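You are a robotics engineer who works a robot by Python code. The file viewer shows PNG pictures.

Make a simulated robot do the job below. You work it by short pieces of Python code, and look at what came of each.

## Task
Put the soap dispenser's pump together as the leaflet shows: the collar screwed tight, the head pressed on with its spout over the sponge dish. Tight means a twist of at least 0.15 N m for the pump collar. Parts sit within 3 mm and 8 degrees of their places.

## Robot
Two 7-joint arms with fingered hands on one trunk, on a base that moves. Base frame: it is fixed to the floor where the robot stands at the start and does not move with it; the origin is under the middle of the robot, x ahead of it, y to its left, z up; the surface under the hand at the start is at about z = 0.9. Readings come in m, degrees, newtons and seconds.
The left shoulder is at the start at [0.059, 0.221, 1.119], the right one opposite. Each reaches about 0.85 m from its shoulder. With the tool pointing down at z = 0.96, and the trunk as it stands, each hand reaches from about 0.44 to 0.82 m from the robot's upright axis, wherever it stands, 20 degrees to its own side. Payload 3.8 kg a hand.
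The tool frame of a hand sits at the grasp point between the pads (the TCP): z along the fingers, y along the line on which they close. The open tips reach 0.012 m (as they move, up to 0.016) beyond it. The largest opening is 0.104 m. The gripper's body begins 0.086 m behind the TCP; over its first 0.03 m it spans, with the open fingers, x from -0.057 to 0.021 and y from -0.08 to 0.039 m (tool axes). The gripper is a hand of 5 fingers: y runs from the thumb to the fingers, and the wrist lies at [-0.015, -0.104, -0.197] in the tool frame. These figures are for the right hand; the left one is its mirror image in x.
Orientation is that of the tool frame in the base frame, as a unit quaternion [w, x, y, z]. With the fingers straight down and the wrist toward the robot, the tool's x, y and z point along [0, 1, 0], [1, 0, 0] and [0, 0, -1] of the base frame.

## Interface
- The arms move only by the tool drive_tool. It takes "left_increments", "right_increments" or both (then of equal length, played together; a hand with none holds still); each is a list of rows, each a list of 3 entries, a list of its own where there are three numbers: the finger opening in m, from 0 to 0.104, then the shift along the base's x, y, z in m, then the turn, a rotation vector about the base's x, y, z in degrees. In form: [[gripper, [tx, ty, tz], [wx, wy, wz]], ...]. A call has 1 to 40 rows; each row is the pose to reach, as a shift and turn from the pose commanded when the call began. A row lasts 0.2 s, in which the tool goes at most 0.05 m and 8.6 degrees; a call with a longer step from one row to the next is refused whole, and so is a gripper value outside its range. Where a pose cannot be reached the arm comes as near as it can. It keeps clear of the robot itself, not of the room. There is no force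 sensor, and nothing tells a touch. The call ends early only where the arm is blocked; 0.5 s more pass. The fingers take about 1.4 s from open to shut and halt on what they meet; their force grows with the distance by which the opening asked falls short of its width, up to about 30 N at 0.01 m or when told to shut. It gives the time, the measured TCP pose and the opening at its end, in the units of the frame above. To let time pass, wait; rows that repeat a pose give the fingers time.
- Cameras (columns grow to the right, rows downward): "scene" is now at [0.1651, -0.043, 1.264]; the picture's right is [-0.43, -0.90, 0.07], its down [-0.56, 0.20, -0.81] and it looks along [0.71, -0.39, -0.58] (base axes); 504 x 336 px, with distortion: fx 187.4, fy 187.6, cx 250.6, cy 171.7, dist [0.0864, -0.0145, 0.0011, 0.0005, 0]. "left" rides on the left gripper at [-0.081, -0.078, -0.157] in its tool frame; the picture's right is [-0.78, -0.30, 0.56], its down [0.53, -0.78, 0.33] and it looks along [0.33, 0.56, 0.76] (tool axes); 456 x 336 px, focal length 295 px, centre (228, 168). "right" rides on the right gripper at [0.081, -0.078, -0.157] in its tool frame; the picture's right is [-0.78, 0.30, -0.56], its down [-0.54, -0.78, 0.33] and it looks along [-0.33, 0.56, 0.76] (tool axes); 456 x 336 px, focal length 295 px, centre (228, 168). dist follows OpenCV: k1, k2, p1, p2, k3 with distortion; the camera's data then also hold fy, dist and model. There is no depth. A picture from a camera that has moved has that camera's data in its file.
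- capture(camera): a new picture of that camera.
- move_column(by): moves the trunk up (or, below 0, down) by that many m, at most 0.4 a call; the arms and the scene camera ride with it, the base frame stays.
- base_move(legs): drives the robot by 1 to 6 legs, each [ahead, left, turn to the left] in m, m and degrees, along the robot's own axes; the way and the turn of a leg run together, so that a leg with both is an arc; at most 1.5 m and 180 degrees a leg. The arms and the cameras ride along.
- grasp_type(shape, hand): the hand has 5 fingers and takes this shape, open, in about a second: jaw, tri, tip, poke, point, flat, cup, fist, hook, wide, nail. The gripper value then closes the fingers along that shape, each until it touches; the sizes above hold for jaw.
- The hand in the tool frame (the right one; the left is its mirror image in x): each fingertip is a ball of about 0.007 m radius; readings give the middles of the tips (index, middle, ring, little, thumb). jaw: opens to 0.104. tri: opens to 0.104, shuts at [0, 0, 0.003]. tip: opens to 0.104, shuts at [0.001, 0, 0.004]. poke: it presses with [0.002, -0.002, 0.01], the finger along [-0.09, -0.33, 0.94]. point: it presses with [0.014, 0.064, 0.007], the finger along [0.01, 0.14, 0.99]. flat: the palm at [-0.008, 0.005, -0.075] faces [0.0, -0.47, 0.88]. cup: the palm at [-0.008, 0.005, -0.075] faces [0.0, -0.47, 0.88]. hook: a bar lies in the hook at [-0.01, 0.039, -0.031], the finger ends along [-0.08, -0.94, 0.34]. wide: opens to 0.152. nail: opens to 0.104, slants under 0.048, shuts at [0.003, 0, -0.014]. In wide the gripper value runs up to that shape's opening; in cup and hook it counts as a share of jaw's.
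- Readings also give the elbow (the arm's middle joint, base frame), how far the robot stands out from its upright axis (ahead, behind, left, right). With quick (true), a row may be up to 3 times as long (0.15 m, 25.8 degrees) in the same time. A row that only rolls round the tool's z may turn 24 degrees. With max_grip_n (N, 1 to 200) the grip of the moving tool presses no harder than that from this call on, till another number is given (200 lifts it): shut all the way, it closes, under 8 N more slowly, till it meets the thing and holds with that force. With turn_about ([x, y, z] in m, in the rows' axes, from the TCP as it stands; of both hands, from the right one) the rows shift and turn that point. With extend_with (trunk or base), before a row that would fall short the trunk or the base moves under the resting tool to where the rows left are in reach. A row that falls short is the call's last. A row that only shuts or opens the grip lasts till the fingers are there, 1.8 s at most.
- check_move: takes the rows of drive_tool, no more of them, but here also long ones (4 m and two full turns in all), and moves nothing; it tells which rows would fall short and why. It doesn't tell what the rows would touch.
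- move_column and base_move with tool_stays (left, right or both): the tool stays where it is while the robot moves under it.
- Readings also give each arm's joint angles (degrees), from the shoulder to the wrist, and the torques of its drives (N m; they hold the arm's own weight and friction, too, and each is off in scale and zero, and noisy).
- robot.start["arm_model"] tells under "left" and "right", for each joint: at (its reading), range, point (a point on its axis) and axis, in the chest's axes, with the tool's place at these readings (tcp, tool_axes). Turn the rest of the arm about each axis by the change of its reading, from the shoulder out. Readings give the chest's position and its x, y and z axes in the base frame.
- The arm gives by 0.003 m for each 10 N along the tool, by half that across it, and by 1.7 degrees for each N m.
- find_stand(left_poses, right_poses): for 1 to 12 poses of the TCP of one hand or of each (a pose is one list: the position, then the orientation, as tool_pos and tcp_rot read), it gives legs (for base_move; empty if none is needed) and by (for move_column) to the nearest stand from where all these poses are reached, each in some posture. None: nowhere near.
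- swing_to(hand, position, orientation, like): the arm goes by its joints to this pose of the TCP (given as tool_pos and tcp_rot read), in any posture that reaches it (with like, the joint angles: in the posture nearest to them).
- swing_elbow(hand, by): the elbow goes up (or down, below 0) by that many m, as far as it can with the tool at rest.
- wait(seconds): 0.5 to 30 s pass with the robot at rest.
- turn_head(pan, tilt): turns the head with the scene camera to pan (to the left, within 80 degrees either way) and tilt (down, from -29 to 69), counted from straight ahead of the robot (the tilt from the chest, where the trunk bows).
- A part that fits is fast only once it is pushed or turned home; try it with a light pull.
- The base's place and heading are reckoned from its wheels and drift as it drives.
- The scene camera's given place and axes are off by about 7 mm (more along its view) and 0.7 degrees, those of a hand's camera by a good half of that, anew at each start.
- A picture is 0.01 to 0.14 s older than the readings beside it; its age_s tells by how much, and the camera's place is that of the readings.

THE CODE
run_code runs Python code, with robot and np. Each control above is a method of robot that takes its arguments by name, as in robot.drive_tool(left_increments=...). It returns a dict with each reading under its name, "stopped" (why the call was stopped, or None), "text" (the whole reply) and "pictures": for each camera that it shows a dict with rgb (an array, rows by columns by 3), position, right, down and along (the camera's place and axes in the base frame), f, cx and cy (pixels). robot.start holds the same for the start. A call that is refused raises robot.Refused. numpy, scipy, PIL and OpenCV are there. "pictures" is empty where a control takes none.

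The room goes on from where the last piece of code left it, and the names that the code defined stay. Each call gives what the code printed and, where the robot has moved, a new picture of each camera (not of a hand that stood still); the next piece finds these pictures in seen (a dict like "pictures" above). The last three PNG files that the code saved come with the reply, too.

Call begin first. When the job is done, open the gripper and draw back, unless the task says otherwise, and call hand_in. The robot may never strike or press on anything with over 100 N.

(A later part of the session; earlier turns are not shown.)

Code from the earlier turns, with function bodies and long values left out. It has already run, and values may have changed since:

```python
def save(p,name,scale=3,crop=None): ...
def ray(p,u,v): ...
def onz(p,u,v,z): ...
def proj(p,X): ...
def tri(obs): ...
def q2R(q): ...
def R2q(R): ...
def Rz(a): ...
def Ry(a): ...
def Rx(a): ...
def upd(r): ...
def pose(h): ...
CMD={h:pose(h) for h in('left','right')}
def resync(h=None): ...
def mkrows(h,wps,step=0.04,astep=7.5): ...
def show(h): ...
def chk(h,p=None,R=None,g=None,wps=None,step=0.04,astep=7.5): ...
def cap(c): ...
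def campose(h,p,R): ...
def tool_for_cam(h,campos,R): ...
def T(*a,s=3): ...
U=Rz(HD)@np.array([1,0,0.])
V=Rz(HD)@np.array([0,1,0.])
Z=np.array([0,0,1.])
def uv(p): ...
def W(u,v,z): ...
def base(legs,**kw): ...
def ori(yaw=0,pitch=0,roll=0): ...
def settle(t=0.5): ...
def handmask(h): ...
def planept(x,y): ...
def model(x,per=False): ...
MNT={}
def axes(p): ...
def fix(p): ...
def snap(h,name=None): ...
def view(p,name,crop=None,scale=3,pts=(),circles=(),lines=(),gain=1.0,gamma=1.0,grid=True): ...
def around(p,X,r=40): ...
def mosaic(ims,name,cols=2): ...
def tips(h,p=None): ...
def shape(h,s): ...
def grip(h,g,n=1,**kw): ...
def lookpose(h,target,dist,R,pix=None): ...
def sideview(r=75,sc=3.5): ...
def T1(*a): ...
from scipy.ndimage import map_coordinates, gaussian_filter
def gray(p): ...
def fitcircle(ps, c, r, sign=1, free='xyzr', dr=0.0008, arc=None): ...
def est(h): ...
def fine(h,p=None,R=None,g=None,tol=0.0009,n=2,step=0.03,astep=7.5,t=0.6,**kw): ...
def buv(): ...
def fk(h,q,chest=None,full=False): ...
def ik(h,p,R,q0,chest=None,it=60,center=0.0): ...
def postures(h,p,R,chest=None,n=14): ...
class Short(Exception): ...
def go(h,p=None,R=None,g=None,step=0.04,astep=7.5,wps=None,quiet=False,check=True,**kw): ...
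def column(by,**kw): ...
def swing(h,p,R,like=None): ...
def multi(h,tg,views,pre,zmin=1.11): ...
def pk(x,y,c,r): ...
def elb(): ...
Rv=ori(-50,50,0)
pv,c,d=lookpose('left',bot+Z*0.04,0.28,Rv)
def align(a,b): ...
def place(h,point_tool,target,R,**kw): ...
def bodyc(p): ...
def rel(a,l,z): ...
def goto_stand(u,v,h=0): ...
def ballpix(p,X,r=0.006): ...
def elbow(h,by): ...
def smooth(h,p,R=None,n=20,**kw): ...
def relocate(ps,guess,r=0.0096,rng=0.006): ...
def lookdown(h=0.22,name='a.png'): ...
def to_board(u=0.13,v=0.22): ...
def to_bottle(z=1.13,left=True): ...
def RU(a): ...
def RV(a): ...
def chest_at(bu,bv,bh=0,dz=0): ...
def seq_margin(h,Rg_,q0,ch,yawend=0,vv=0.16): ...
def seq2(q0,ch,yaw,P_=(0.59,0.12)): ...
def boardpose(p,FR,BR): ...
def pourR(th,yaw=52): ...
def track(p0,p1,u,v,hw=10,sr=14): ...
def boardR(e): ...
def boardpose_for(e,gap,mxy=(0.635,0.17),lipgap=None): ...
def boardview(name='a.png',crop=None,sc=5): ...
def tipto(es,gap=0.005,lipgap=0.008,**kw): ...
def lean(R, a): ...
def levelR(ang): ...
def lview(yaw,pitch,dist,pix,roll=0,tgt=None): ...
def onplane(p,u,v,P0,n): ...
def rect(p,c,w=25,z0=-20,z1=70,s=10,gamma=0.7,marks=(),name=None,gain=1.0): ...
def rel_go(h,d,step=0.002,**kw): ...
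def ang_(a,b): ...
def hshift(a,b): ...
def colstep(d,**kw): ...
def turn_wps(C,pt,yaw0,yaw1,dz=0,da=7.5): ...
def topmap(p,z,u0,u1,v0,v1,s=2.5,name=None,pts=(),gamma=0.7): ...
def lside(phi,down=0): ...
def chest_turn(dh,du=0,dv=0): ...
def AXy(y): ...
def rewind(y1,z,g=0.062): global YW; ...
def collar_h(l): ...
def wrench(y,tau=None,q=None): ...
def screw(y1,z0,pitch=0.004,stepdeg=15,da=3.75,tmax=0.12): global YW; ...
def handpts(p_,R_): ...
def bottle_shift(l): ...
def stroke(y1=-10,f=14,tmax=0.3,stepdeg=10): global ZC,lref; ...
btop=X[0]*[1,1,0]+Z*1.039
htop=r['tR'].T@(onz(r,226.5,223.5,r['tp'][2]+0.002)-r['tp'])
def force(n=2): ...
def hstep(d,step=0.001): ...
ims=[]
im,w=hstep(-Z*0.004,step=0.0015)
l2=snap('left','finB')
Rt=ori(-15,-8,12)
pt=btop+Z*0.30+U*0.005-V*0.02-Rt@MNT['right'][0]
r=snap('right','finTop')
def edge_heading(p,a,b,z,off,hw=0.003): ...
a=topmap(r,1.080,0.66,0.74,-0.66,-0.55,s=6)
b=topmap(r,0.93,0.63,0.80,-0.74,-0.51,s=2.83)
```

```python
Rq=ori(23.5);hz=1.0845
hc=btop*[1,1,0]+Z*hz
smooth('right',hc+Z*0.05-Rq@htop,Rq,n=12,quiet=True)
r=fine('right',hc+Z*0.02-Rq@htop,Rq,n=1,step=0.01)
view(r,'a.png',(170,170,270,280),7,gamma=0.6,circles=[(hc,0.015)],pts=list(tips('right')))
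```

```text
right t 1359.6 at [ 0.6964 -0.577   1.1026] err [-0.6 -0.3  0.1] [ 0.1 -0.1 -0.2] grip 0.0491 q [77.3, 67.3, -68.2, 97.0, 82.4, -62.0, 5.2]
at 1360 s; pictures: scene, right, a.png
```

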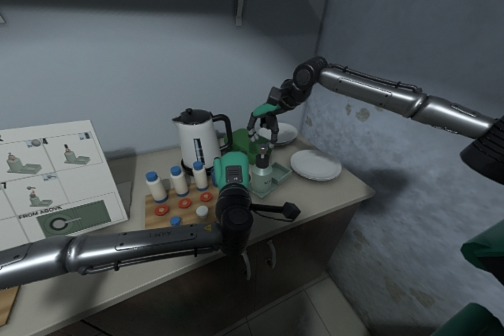

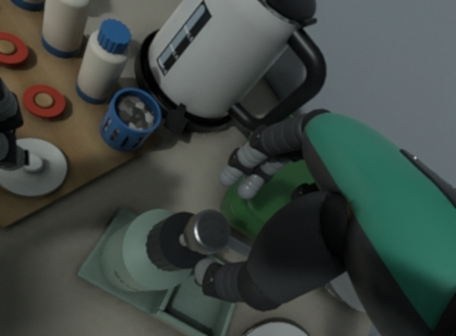

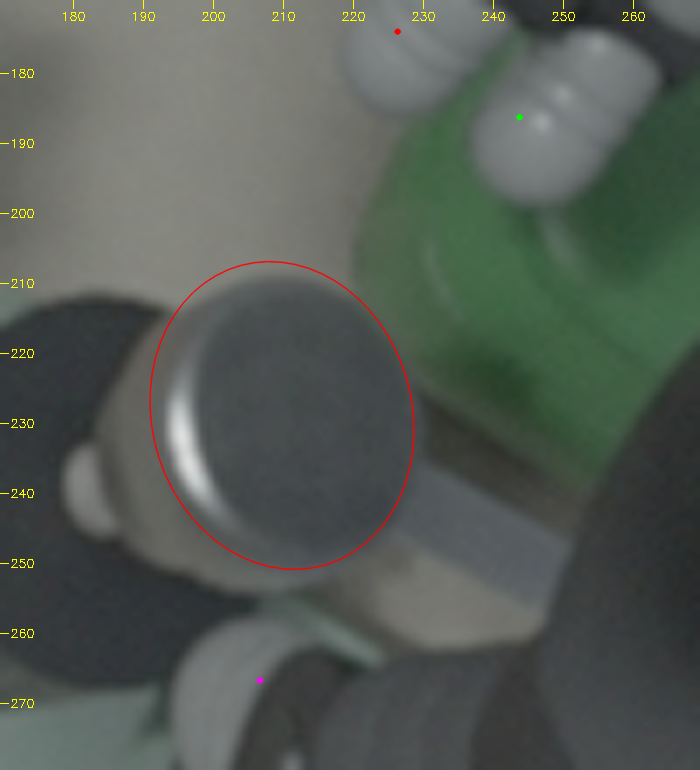

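```python
hax=np.array([-0.0003,-0.0025,-0.002])
r=fine('right',hc-Rq@hax,Rq,n=1,step=0.005)
la=snap('left')
grip('right',0.0,1,max_grip_n=4);settle(0.6);lb=snap('left')
Ch=CMD['right'][0]+CMD['right'][1]@hax-Z*0.0005
go('right',wps=turn_wps(Ch,hax,23.5,18.5,da=1.0),quiet=True);settle(0.6);lc=snap('left')
grip('right',0.0,2,max_grip_n=2);grip('right',0.046,2);settle(0.6);ld=snap('left')
mosaic([rect(x,btop,w=45,z0=10,z1=60,s=7,gamma=0.7,marks=(0,35))[0] for x in (la,lb,lc,ld)],'a.png')
rel_go('right',Z*0.03,step=0.006);rel_go('right',Z*0.05,step=0.015)
grip('right',0.05,1,max_grip_n=200)
pt=btop+Z*0.30+U*0.005-V*0.035-Rt@MNT['right'][0]
smooth('right',pt,Rt,n=12);settle(0.8)
r=snap('right','finTop2')
view(r,'b.png',(30,190,230,336),5,gamma=0.65)
```

```text
right t 1362.6 at [ 0.6959 -0.5773  1.082 ] err [-0.3 -0.  -0.5] [ 0.2 -0.   0.4] grip 0.0491 q [75.1, 67.5, -68.7, 96.9, 81.9, -59.4, 4.3]
right grip 0.0228 [[0.009, 0.0174, 0.0037], [-0.0078, 0.0177, 0.0038], [-0.0238, -0.0071, -0.0582], [-0.0366, -0.0079, -0.064], [0.0003, -0.0203, 0.0033]] None
right grip 0.0215 [[0.0096, 0.017, 0.0033], [-0.009, 0.018, 0.0043], [-0.0251, -0.0065, -0.0607], [-0.0353, -0.0071, -0.0656], [0.001, -0.0208, 0.0027]] None
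right grip 0.0463 [[0.0089, 0.0305, 0.0038], [-0.0095, 0.0297, 0.0034], [-0.0247, -0.0061, -0.056], [-0.0368, -0.0074, -0.0623], [-0.0003, -0.0306, 0.0024]] None
right grip 0.0491 [[0.0086, 0.0321, 0.0042], [-0.0086, 0.0317, 0.0046], [-0.0249, -0.0079, -0.0553], [-0.0368, -0.0074, -0.0623], [-0.0004, -0.0321, 0.0031]] None
right t 1375.9 pos [ 0.49   -0.8686  1.1604] err mm [1.9 1.6 0.4] rot err [-0.1  0.   0.3] grip 0.0494 q [84.1, 60.6, -64.2, 75.0, 76.9, -76.6, 31.2]
at 1377 s; pictures: scene, right, a.png, b.png
```

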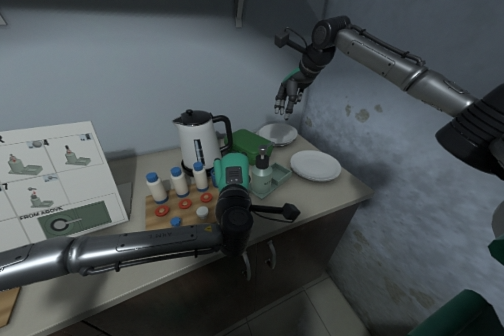

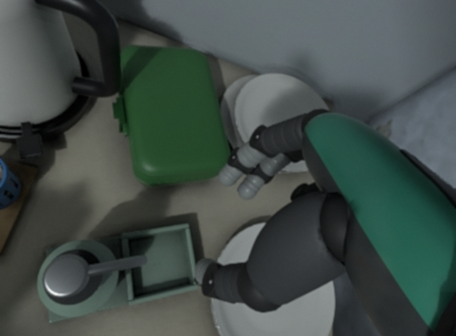

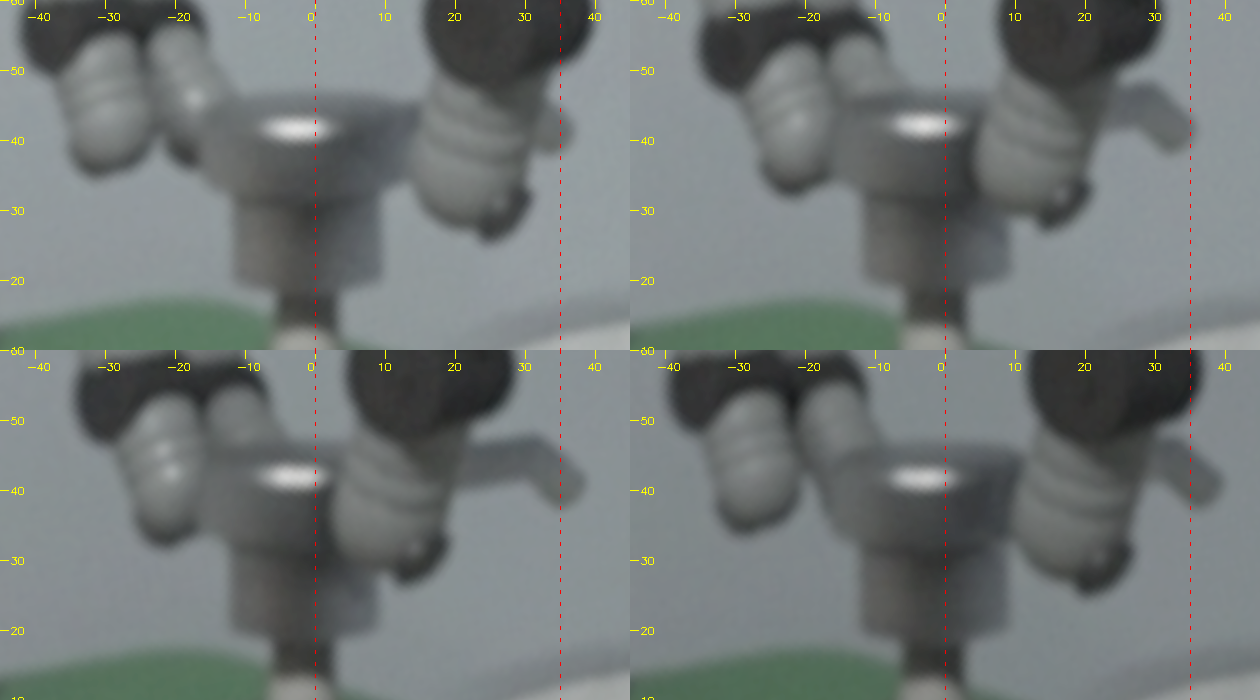

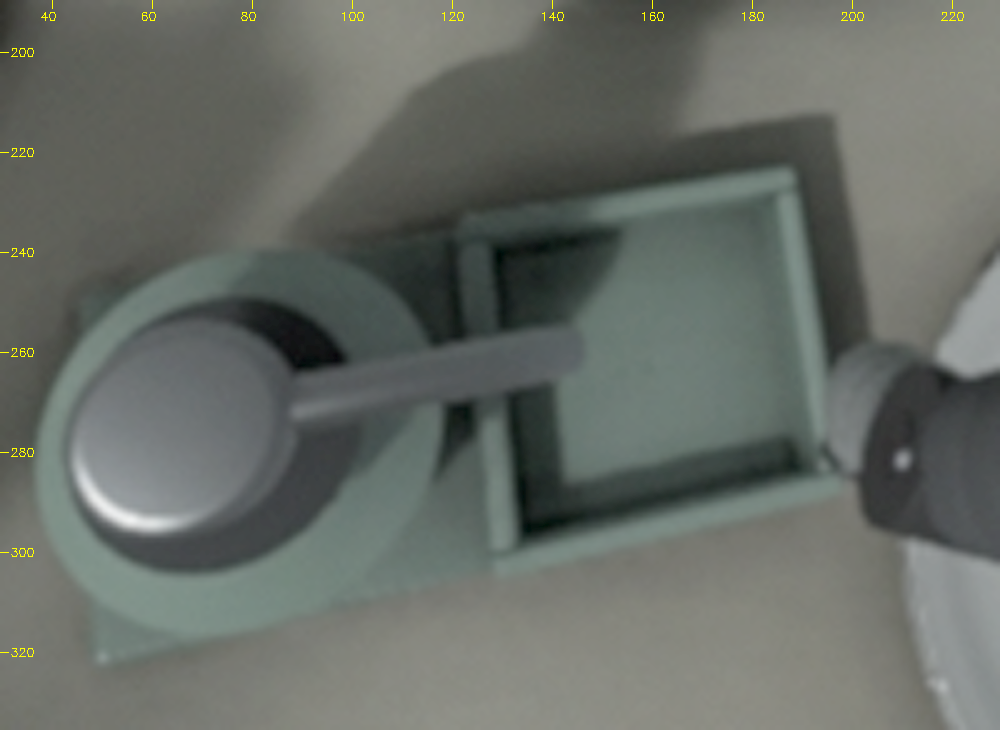

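```python
print('spout',ang_(onz(r,90,268.8,1.080),onz(r,132,261.5,1.080)),'from centre',ang_(onz(r,65.5,274.7,1.083),onz(r,132,261.5,1.081)))
print('dish far',edge_heading(r,(130,231.7),(186,223.2),0.93,0),'near',edge_heading(r,(132,304),(190,290),0.93,0))
r0_=r;l0_=snap('left')
settle(15)
r=snap('right');l=snap('left','finB2')
print('drift px',track(r0_,r,142,260,hw=8,sr=6),track(r0_,r,60,288,hw=8,sr=6))
a=topmap(r,1.080,0.66,0.74,-0.66,-0.53,s=6,name='b.png')
rect(l,btop,w=70,z0=-60,z1=60,s=7,gamma=0.7,name='a.png',marks=(0,));
```

```text
spout (-72.3, 0.0306) from centre (-70.8, 0.0467)
dish far -71.1 near -73.7
drift px [ 0.   -0.05] [-0.07 -0.01]
at 1392 s; pictures: scene, b.png, a.png
```

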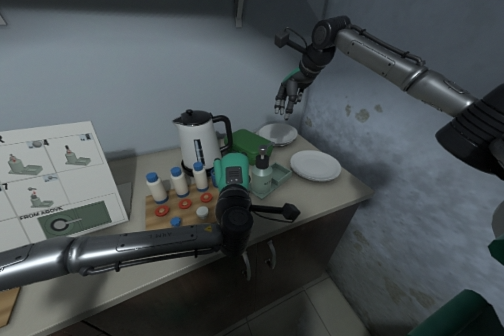

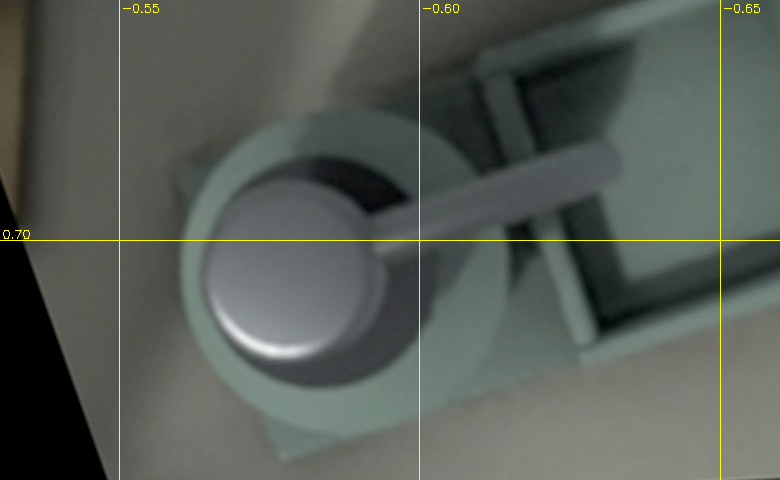

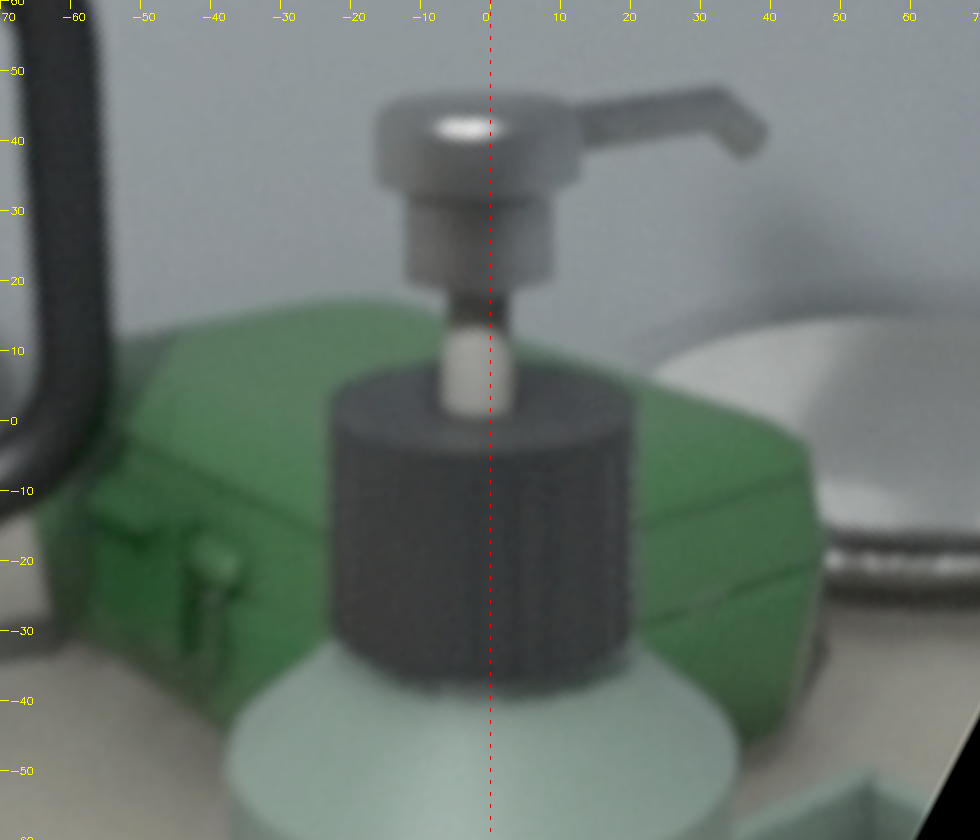

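```python
go('left',wps=[(pv+Z*0.06-U*0.05+V*0.06,Rv,None),(rel(0.48,0.12,1.19),ori(-30,35,0),None)],quiet=True)
go('right',wps=[(CMD['right'][0]*[1,1,0]+Z*1.19,None,None),(rel(0.50,-0.24,1.19),ori(-10),None)],quiet=True);elb()
grip('left',0.1,2,max_grip_n=200);grip('right',0.1,2)
goto_stand(0.0,0.0)
upd(robot.turn_head(pan=-10,tilt=35));settle(1)
s=snap('scene','final');view(s,'a.png',scale=2.5 if False else 2,gamma=0.7)
view(robot.start['pictures']['scene'],'b.png',scale=2,gamma=0.7)
print(uv(pose('left')[0]),uv(pose('right')[0]))
```

```text
right elbow [ 0.3294 -0.741   1.2803] shelf dist 0.277
left grip 0.0969 [[-0.0076, 0.056, 0.0041], [0.0092, 0.0574, 0.0042], [0.025, -0.0067, -0.0563], [0.0357, -0.0084, -0.062], [0.0001, -0.0579, 0.0027]] None
right grip 0.0951 [[0.0084, 0.0559, 0.0041], [-0.0088, 0.0567, 0.0032], [-0.0249, -0.0079, -0.0553], [-0.0368, -0.0074, -0.0623], [-0.0001, -0.058, 0.0021]] None
base [-0.002, -0.0036, -19.6] [0.57, 0.345, 0.568, 0.538]
[ -0.0008  -0.004  -19.6   ]
[0.4792 0.1136 1.1913] [ 0.4914 -0.2504  1.1902]
at 1404 s; pictures: scene, right, left, a.png, b.png
```

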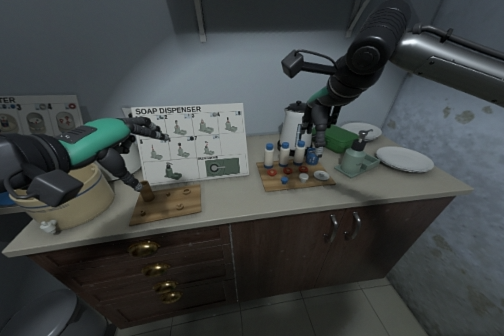

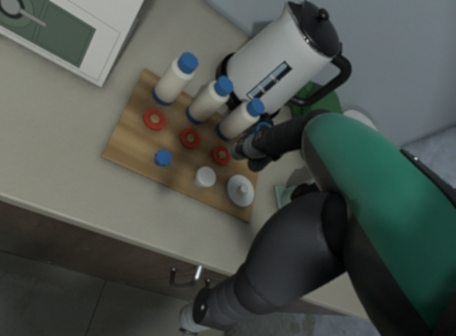

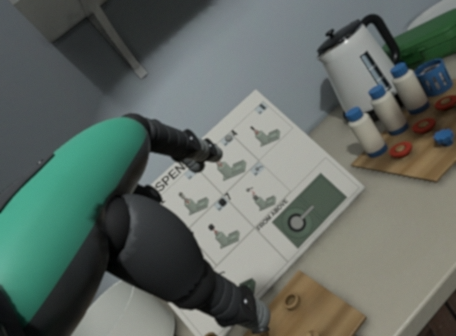

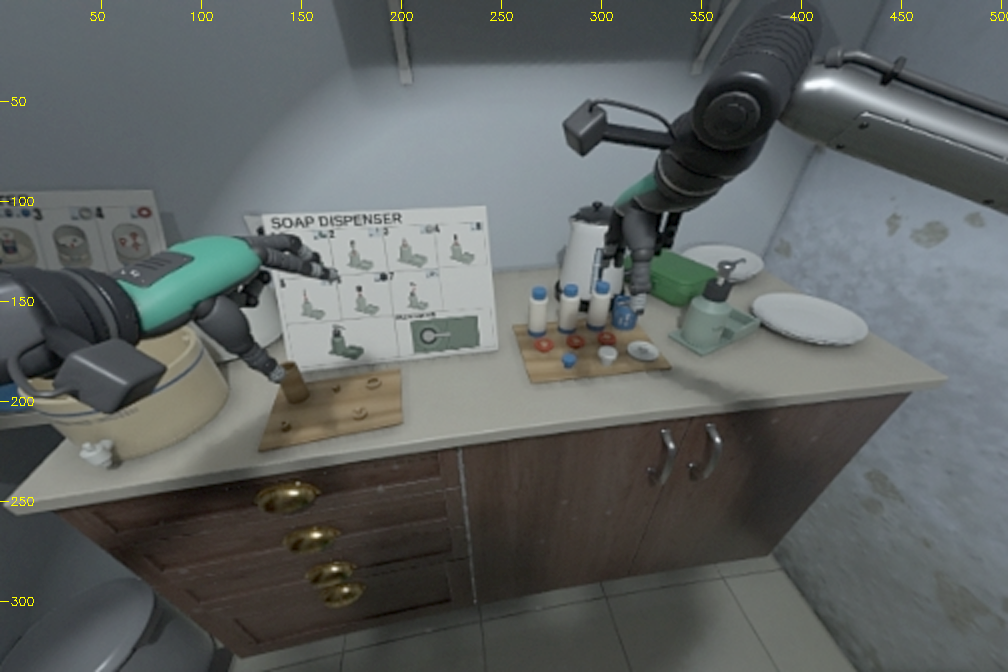

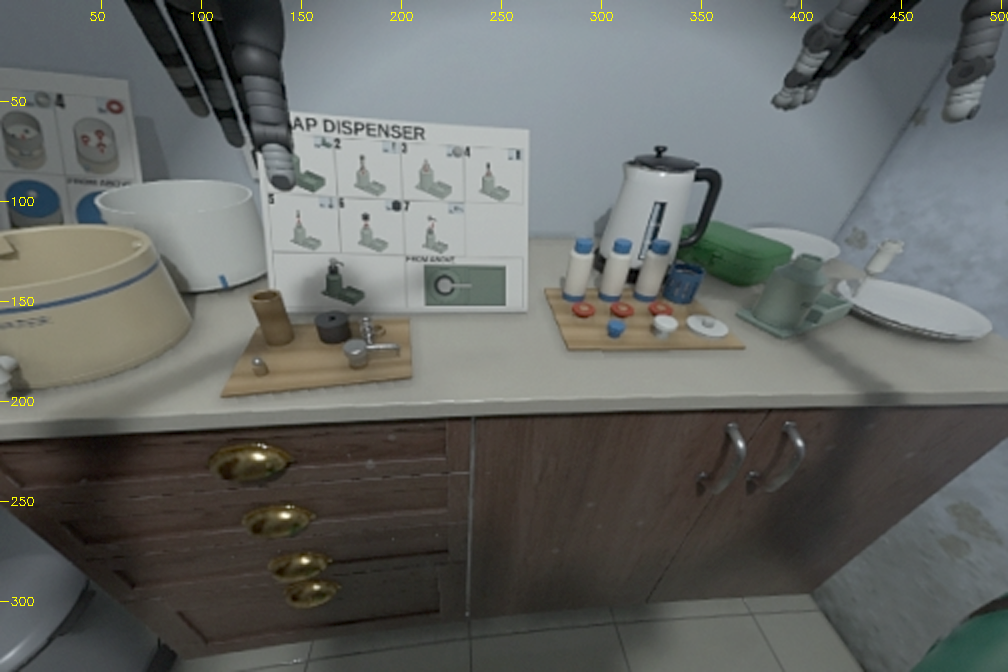

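Request:
hand_in()

```text
Handed in.
```

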